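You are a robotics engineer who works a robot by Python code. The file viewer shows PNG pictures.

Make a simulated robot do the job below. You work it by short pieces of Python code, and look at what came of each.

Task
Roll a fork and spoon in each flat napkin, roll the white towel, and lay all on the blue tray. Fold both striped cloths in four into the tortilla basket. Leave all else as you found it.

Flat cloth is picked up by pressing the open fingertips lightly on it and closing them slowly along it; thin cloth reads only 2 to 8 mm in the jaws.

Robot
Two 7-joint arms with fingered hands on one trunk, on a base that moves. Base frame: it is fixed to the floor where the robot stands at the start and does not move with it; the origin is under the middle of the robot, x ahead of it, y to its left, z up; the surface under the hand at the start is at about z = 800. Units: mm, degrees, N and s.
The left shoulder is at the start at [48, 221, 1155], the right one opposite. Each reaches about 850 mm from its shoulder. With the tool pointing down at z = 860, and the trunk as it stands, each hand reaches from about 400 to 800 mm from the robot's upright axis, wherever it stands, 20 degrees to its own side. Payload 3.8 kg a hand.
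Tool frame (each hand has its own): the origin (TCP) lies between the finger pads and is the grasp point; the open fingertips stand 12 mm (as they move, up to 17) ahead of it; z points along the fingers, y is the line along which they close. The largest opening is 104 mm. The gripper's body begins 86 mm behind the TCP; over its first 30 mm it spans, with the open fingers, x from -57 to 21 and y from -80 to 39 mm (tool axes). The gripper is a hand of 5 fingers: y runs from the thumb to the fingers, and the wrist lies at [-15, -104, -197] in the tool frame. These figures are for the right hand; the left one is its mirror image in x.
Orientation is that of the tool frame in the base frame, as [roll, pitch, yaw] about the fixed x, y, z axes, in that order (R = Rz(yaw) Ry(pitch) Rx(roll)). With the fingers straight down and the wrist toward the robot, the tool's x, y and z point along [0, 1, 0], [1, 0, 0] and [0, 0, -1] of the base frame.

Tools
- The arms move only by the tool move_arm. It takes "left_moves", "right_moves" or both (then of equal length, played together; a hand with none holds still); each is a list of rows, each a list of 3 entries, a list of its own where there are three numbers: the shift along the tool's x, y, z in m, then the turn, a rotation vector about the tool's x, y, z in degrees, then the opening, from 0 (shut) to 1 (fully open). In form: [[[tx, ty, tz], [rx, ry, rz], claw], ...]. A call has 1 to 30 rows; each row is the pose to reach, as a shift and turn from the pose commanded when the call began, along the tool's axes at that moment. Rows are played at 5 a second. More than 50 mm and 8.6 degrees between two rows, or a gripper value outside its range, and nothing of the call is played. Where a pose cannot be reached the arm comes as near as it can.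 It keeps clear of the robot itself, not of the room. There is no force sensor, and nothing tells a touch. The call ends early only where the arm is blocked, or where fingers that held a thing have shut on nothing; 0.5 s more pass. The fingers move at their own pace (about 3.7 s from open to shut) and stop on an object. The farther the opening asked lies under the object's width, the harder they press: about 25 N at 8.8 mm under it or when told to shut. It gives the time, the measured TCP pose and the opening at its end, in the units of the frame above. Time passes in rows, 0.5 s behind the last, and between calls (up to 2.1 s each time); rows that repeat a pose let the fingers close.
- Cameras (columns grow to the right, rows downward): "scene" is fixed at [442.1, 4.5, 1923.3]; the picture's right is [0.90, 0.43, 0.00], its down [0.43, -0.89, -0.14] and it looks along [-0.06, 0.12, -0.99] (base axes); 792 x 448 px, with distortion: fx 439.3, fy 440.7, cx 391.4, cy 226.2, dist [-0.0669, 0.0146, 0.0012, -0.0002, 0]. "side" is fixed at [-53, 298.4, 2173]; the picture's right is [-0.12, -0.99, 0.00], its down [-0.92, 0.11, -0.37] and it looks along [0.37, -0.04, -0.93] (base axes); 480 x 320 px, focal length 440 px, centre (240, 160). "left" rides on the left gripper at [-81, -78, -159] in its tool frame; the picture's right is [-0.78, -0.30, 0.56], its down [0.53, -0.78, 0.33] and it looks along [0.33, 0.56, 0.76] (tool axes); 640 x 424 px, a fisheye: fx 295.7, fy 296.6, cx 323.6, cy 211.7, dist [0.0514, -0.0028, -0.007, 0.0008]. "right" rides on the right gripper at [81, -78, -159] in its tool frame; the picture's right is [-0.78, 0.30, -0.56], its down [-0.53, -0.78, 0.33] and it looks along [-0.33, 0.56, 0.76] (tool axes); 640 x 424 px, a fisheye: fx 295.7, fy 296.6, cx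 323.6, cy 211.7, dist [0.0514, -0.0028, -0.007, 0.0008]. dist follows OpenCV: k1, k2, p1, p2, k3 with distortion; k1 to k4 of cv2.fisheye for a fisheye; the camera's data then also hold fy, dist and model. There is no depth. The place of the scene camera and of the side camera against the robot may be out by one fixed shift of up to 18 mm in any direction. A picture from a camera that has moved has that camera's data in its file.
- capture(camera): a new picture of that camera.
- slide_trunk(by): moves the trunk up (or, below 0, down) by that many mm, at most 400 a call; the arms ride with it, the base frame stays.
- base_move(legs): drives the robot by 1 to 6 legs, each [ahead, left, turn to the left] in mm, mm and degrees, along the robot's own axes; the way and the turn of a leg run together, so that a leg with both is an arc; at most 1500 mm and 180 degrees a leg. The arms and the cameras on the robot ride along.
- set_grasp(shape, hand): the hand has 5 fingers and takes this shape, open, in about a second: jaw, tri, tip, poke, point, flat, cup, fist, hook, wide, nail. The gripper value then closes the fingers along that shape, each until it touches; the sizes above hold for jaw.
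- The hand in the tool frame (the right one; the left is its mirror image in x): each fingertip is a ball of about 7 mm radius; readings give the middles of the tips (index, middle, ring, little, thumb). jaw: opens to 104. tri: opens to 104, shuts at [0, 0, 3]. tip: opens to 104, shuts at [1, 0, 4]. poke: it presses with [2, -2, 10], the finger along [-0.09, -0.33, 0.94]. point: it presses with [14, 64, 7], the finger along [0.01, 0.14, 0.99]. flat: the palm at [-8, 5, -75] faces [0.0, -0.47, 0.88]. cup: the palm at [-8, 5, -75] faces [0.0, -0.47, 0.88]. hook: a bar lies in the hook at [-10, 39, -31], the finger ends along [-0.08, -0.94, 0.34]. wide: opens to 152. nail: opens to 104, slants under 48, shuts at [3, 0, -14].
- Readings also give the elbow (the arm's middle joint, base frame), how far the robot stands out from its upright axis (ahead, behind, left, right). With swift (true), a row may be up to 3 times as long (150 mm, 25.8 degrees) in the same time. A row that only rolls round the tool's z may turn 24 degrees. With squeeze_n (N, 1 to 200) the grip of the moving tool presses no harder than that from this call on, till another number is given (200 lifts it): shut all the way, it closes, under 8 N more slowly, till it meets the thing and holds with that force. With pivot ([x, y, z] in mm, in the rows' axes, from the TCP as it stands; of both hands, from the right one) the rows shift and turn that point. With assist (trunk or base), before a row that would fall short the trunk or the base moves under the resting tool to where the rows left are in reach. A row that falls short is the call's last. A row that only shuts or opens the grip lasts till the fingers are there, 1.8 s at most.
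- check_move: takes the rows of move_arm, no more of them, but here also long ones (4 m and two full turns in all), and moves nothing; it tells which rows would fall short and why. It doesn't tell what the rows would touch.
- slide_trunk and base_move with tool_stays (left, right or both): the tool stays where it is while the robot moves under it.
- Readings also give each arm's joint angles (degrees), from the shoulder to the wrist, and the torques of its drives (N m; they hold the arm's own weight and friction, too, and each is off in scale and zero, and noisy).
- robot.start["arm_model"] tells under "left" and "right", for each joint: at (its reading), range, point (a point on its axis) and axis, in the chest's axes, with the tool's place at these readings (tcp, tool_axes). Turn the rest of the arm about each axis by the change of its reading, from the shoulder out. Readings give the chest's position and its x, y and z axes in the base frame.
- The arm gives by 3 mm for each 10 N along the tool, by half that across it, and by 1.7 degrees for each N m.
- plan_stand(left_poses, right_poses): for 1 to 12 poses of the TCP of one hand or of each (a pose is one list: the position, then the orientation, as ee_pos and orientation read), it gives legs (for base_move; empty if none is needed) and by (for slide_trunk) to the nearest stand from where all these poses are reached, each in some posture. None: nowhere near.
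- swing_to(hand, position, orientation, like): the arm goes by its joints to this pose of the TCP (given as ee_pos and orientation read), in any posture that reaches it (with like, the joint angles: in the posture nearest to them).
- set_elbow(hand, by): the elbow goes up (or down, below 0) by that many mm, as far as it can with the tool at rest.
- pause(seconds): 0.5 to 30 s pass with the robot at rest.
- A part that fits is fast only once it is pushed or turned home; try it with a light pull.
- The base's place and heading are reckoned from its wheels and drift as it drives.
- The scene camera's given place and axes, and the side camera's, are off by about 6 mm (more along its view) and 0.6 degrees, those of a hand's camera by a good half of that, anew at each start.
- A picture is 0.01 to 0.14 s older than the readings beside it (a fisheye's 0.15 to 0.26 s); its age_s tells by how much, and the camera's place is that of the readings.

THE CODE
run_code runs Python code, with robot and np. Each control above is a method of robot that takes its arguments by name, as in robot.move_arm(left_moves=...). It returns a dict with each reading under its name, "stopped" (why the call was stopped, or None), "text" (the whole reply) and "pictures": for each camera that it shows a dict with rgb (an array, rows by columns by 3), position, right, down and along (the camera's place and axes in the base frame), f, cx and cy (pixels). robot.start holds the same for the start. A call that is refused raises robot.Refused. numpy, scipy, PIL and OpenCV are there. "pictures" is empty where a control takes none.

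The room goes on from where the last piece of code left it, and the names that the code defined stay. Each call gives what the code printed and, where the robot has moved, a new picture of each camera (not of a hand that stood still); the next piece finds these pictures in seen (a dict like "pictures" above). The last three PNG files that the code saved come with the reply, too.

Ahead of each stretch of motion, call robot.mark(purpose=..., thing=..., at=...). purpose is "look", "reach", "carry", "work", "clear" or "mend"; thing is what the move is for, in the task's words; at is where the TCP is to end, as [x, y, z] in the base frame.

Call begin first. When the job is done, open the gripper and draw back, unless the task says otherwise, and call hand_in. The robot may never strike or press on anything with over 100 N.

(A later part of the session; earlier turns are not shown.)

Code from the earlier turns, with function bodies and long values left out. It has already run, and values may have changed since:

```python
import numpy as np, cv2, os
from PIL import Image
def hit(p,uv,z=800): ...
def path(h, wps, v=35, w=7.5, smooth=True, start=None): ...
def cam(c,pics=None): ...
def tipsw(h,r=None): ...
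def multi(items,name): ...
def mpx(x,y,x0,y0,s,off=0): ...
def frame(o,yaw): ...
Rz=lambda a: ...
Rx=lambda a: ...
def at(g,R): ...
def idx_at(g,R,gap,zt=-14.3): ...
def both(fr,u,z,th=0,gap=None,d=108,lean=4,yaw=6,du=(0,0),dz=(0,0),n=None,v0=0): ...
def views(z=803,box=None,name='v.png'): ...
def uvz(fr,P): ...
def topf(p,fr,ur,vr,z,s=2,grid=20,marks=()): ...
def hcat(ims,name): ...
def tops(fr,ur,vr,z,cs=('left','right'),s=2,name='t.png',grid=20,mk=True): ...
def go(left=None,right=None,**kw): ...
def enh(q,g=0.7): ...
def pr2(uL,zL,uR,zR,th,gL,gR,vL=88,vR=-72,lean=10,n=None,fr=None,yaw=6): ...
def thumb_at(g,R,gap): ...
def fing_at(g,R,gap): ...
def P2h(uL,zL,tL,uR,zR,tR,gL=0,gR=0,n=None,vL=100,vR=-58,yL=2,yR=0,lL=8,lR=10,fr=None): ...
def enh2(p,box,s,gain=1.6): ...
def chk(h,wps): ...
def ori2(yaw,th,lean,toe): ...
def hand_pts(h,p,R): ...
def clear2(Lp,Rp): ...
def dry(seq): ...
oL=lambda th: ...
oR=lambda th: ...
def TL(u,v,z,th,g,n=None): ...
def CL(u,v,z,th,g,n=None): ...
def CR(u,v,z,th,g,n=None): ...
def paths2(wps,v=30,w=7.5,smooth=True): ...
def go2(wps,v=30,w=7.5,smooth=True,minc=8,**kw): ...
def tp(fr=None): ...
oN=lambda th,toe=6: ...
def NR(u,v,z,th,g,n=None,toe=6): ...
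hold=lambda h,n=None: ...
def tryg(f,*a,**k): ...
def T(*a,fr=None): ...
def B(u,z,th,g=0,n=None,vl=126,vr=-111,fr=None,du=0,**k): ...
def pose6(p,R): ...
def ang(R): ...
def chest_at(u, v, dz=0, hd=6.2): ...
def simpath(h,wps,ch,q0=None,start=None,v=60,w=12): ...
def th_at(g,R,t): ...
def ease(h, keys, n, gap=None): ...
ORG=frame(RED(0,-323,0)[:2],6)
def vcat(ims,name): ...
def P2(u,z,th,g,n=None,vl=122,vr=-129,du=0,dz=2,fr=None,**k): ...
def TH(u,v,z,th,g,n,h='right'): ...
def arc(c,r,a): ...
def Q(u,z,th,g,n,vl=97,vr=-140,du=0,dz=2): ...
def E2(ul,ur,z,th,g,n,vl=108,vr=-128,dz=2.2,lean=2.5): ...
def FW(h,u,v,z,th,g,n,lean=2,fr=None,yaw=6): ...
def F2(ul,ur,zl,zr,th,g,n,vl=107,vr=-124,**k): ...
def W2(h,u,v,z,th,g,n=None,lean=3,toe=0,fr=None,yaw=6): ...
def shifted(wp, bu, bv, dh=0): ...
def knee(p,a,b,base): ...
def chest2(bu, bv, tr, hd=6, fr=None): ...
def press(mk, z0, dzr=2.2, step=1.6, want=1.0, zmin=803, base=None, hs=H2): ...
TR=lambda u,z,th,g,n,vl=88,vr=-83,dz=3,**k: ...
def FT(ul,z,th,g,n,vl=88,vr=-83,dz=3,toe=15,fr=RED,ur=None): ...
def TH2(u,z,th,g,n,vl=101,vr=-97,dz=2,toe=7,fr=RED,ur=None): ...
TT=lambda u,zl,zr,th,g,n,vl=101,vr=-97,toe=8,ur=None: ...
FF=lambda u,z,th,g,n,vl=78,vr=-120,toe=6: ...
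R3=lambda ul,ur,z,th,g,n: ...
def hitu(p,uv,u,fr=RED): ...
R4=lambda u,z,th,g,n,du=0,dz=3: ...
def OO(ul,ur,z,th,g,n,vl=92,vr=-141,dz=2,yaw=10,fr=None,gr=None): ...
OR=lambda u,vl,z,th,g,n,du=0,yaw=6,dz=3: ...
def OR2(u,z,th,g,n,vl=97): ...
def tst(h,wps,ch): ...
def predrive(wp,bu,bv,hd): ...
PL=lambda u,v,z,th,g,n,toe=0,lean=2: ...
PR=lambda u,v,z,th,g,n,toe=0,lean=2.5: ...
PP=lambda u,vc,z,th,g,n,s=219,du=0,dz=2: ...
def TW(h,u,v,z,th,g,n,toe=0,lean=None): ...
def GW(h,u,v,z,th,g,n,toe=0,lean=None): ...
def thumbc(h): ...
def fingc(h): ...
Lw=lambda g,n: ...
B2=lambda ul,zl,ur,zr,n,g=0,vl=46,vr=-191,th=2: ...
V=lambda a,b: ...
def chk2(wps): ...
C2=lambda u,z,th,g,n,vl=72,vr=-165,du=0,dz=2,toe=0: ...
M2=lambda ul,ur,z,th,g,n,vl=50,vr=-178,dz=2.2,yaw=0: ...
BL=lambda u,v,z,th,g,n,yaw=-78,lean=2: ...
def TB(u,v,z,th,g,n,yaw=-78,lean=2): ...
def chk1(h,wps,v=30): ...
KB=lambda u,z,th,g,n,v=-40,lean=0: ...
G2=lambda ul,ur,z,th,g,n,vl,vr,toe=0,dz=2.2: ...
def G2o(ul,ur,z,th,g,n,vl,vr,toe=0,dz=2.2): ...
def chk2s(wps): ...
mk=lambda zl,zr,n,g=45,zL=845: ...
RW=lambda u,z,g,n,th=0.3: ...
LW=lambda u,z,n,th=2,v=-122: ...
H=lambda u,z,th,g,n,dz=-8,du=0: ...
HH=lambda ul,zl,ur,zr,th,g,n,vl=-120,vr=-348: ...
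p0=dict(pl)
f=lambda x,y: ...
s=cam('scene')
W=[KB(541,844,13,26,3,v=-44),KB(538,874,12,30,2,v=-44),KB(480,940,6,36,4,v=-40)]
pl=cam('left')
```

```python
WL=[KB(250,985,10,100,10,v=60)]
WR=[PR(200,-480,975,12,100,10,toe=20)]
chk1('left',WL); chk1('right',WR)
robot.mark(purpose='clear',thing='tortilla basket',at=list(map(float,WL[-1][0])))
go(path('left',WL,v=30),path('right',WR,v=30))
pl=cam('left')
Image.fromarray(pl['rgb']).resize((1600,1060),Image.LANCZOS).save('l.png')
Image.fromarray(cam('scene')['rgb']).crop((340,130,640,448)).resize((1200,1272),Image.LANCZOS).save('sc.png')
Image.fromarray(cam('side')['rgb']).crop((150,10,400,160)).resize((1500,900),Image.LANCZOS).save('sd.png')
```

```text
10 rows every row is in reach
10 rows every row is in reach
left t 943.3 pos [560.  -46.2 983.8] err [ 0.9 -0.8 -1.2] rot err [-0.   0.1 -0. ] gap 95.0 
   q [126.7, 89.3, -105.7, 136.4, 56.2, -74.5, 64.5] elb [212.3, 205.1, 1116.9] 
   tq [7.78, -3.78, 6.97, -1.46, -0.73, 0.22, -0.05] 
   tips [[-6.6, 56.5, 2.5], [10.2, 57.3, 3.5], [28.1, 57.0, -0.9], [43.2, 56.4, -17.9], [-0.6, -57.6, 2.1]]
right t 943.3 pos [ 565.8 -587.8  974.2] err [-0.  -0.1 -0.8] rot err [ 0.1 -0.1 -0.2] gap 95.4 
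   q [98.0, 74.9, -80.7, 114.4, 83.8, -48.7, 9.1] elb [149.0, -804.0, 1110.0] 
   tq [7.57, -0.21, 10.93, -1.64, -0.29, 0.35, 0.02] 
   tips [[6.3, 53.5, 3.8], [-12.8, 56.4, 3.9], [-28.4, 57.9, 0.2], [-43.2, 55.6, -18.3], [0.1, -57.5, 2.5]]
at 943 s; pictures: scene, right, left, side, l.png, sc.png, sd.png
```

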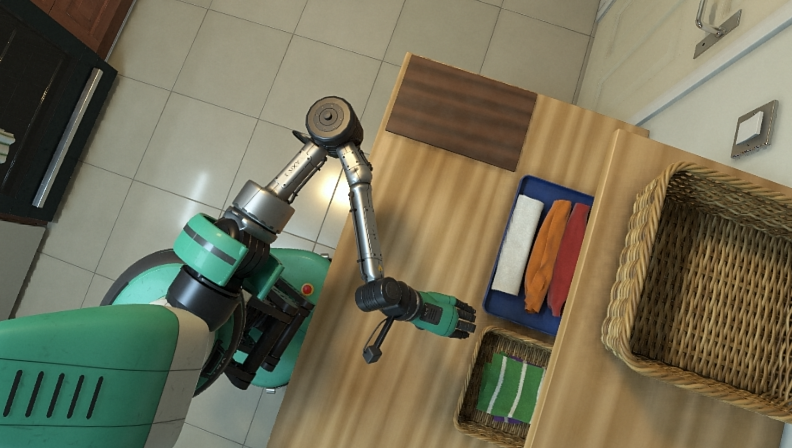

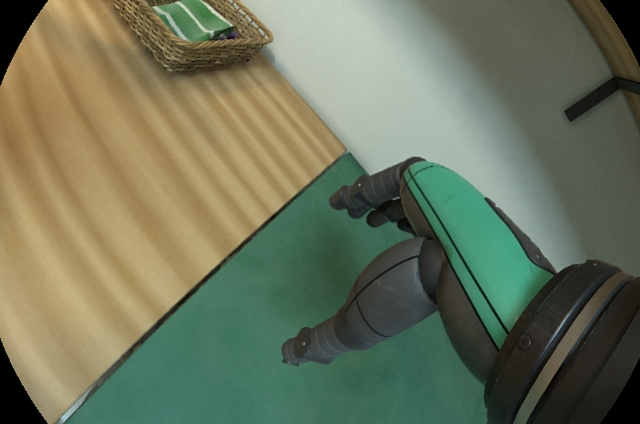

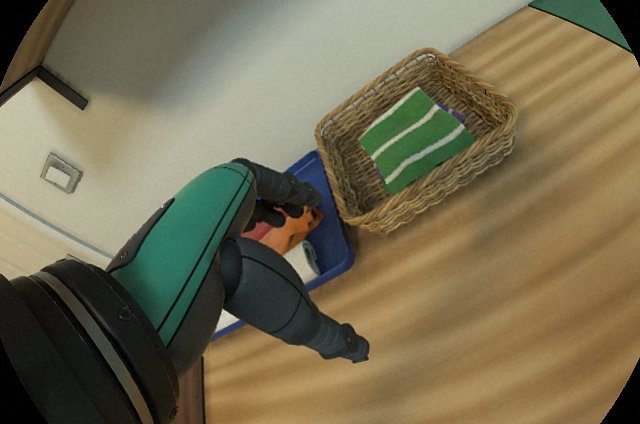

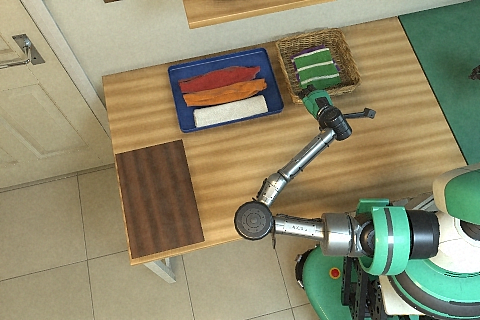

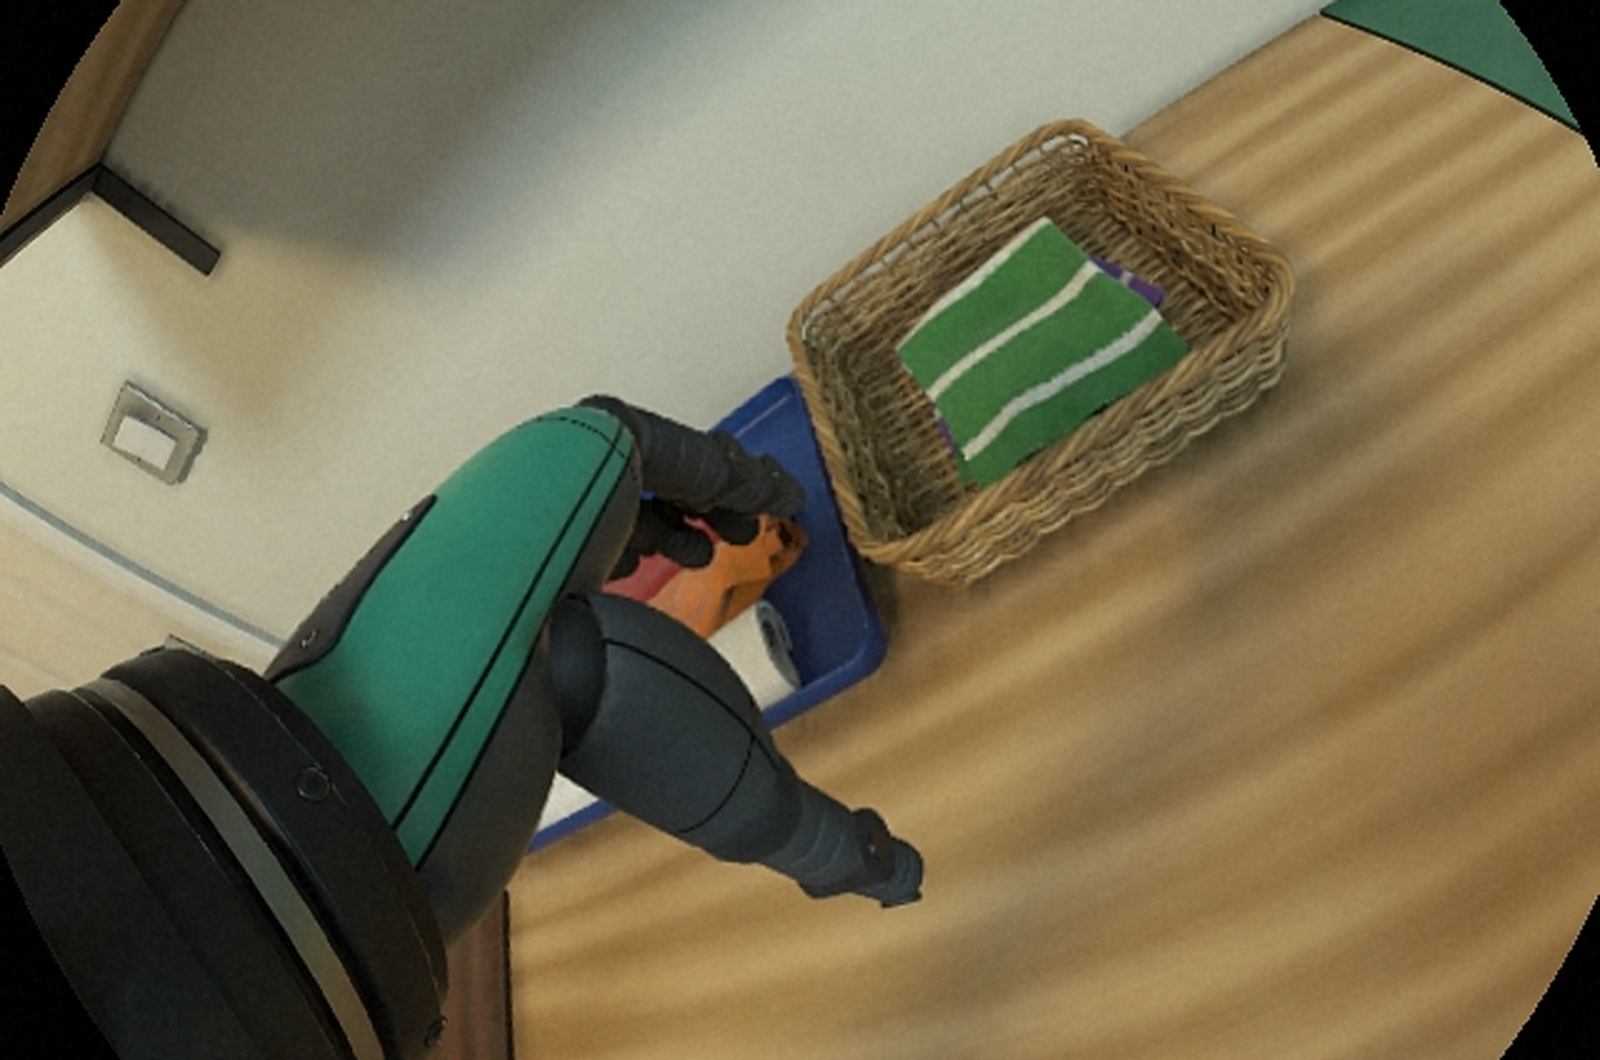

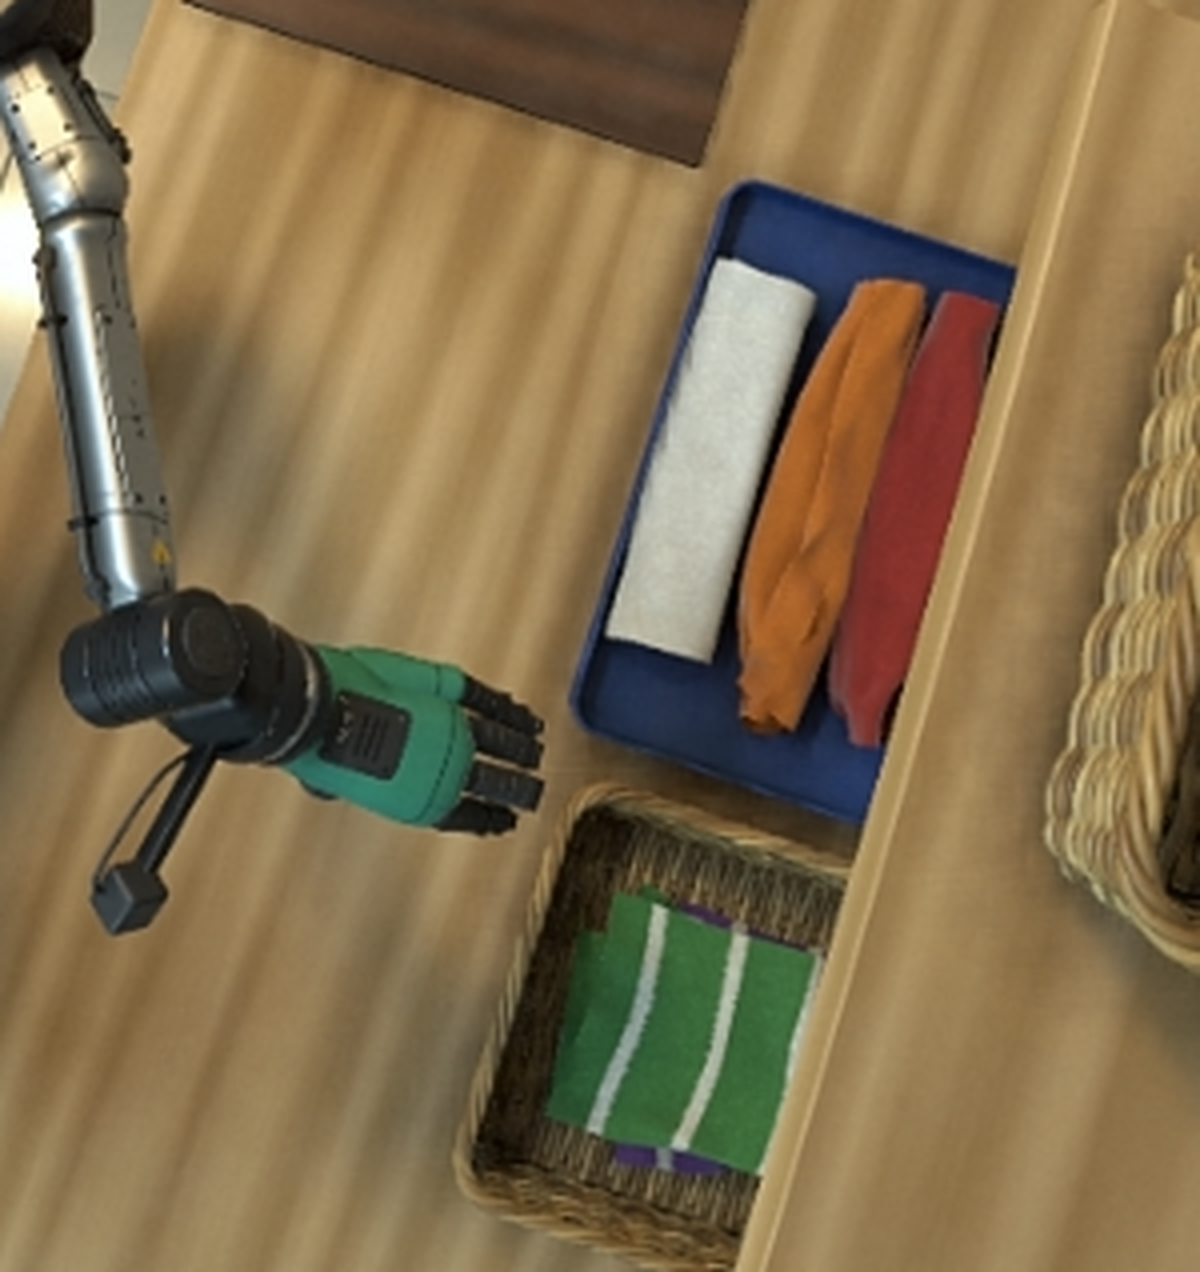

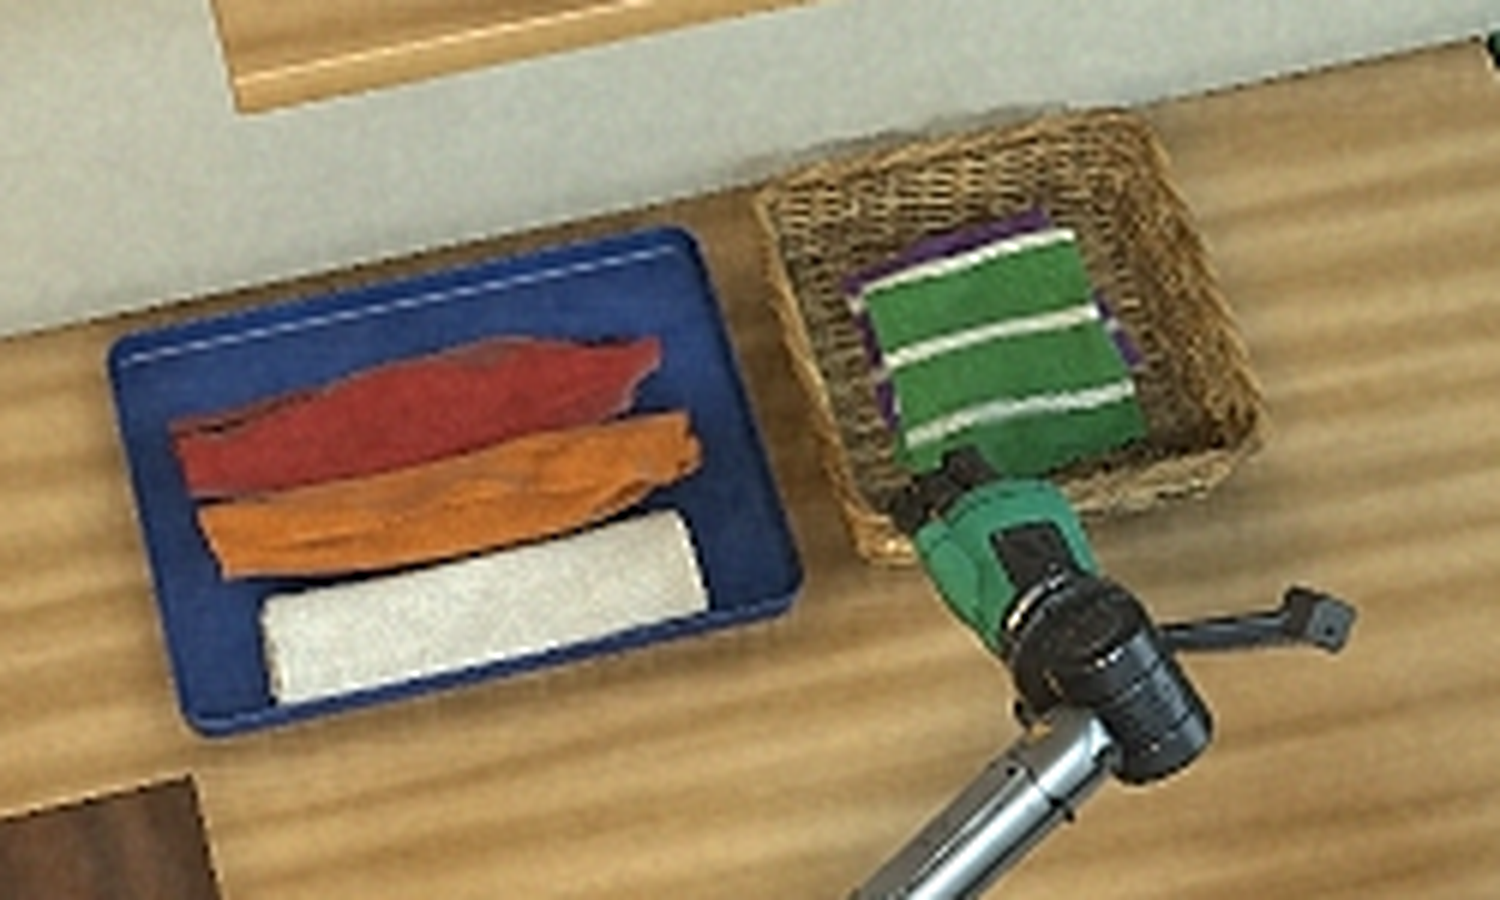

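```python
S0=robot.start['pictures']
a=Image.fromarray(S0['side']['rgb']).resize((960,640),Image.LANCZOS); b=Image.fromarray(cam('side')['rgb']).resize((960,640),Image.LANCZOS)
hcat([a,b],'cmp.png')
pl=cam('left'); pr=cam('right'); ps=cam('scene')
hcat([topf(p,ORG,(380,600),(-150,80),825,2.6,20) for p in (pl,ps,pr)],'t.png')
hcat([Image.fromarray(pr['rgb']).crop((130,0,270,70)).resize((1120,560),Image.LANCZOS),Image.fromarray(pl['rgb']).crop((350,80,490,200)).resize((700,600),Image.LANCZOS)],'r.png')
```

```text
at 943 s; pictures: cmp.png, t.png, r.png
```

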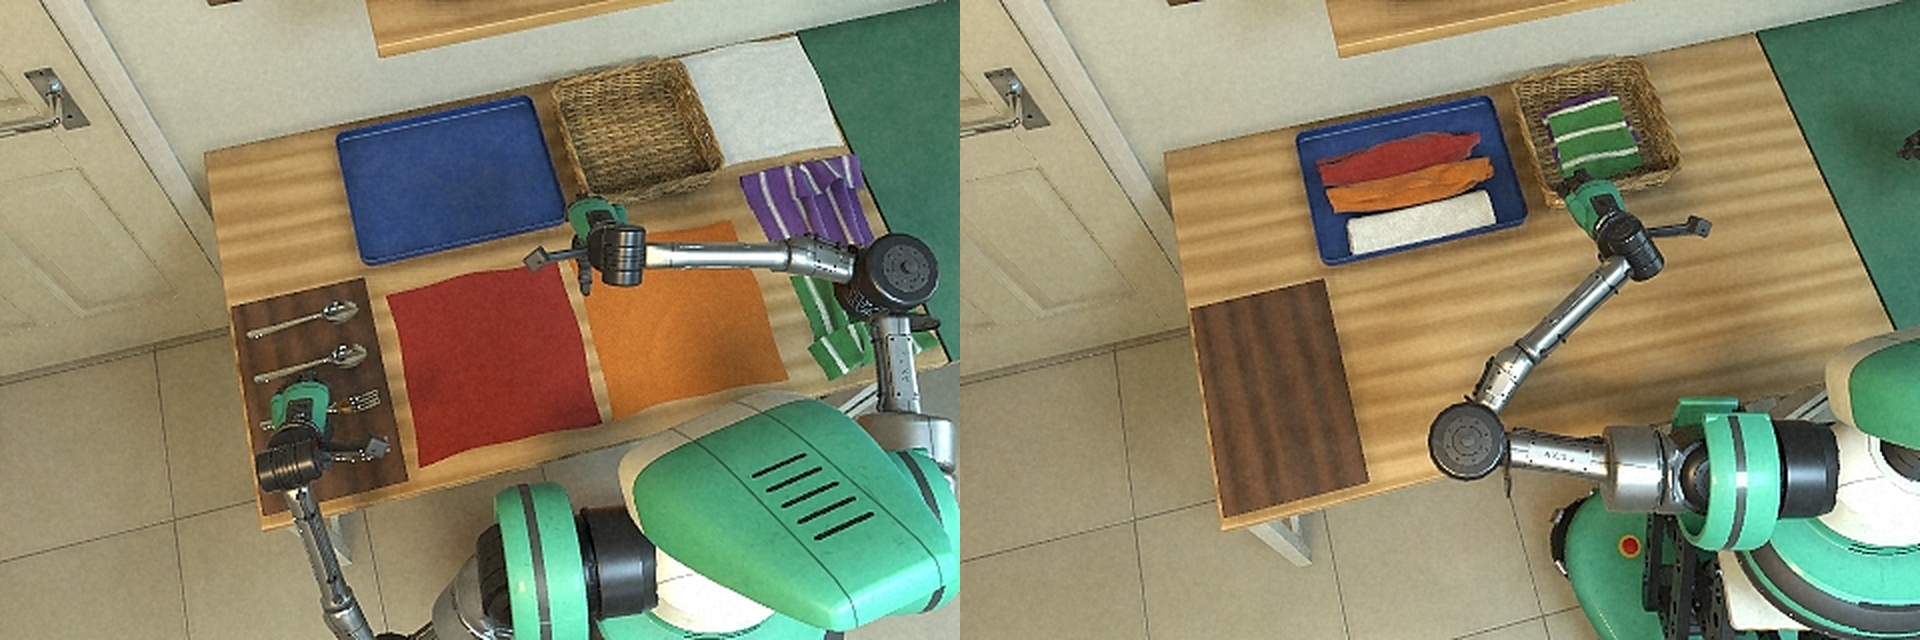

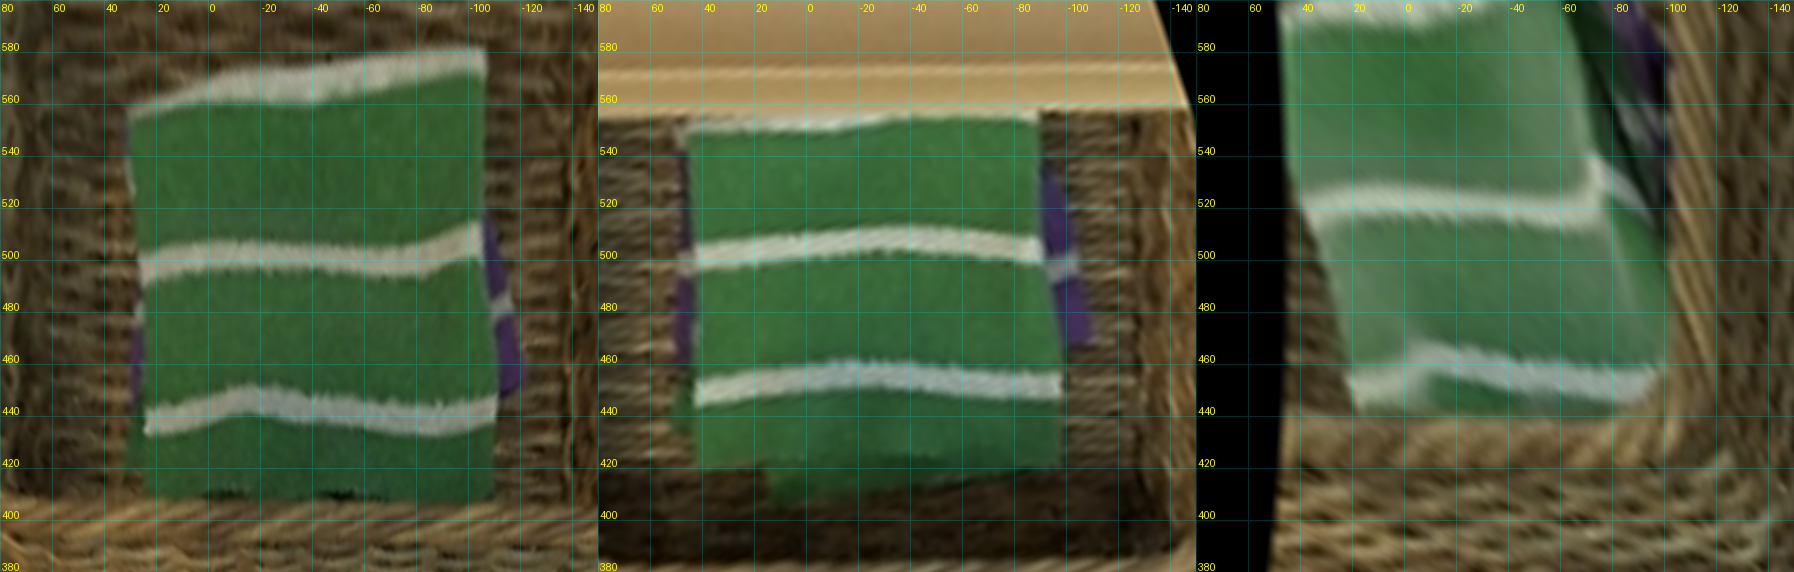

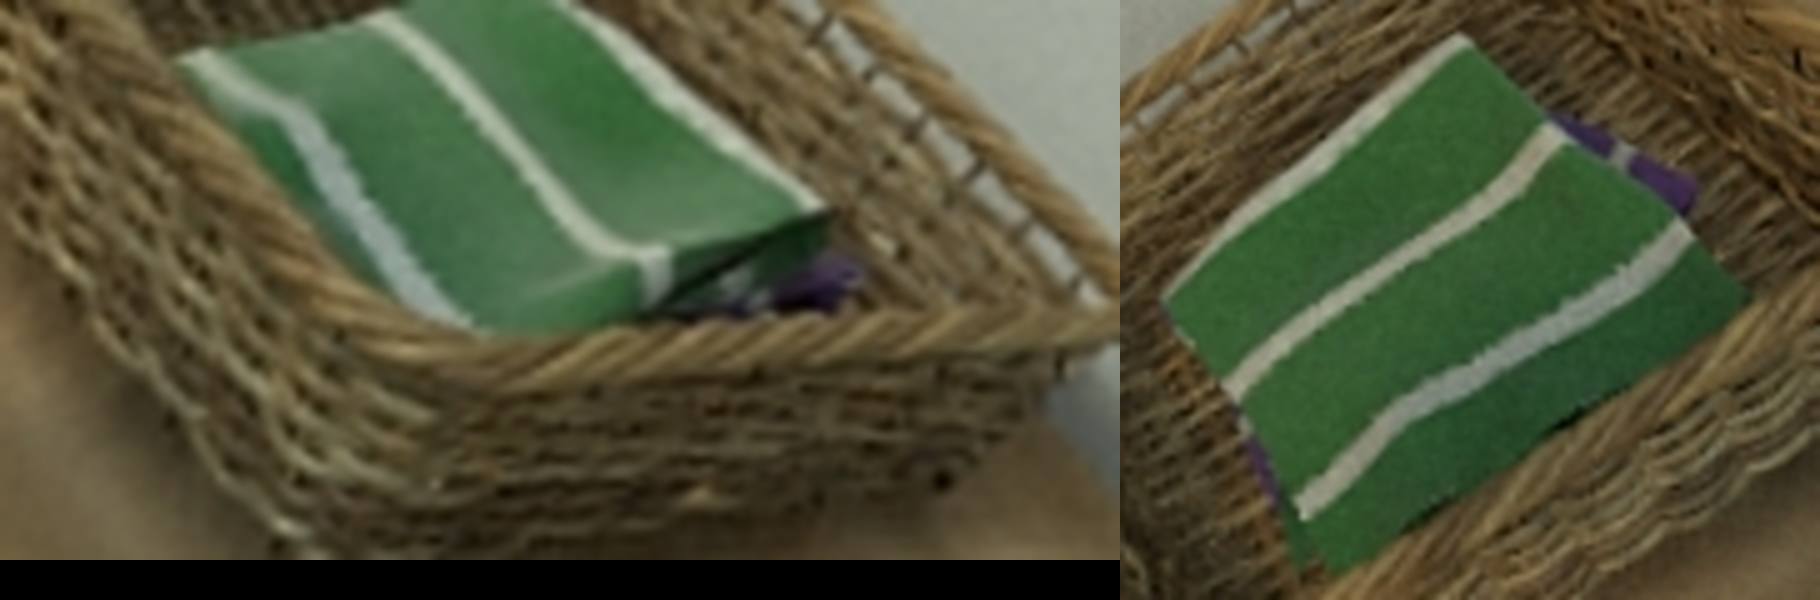

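Request:
hand_in()

```text
Handed in.
```

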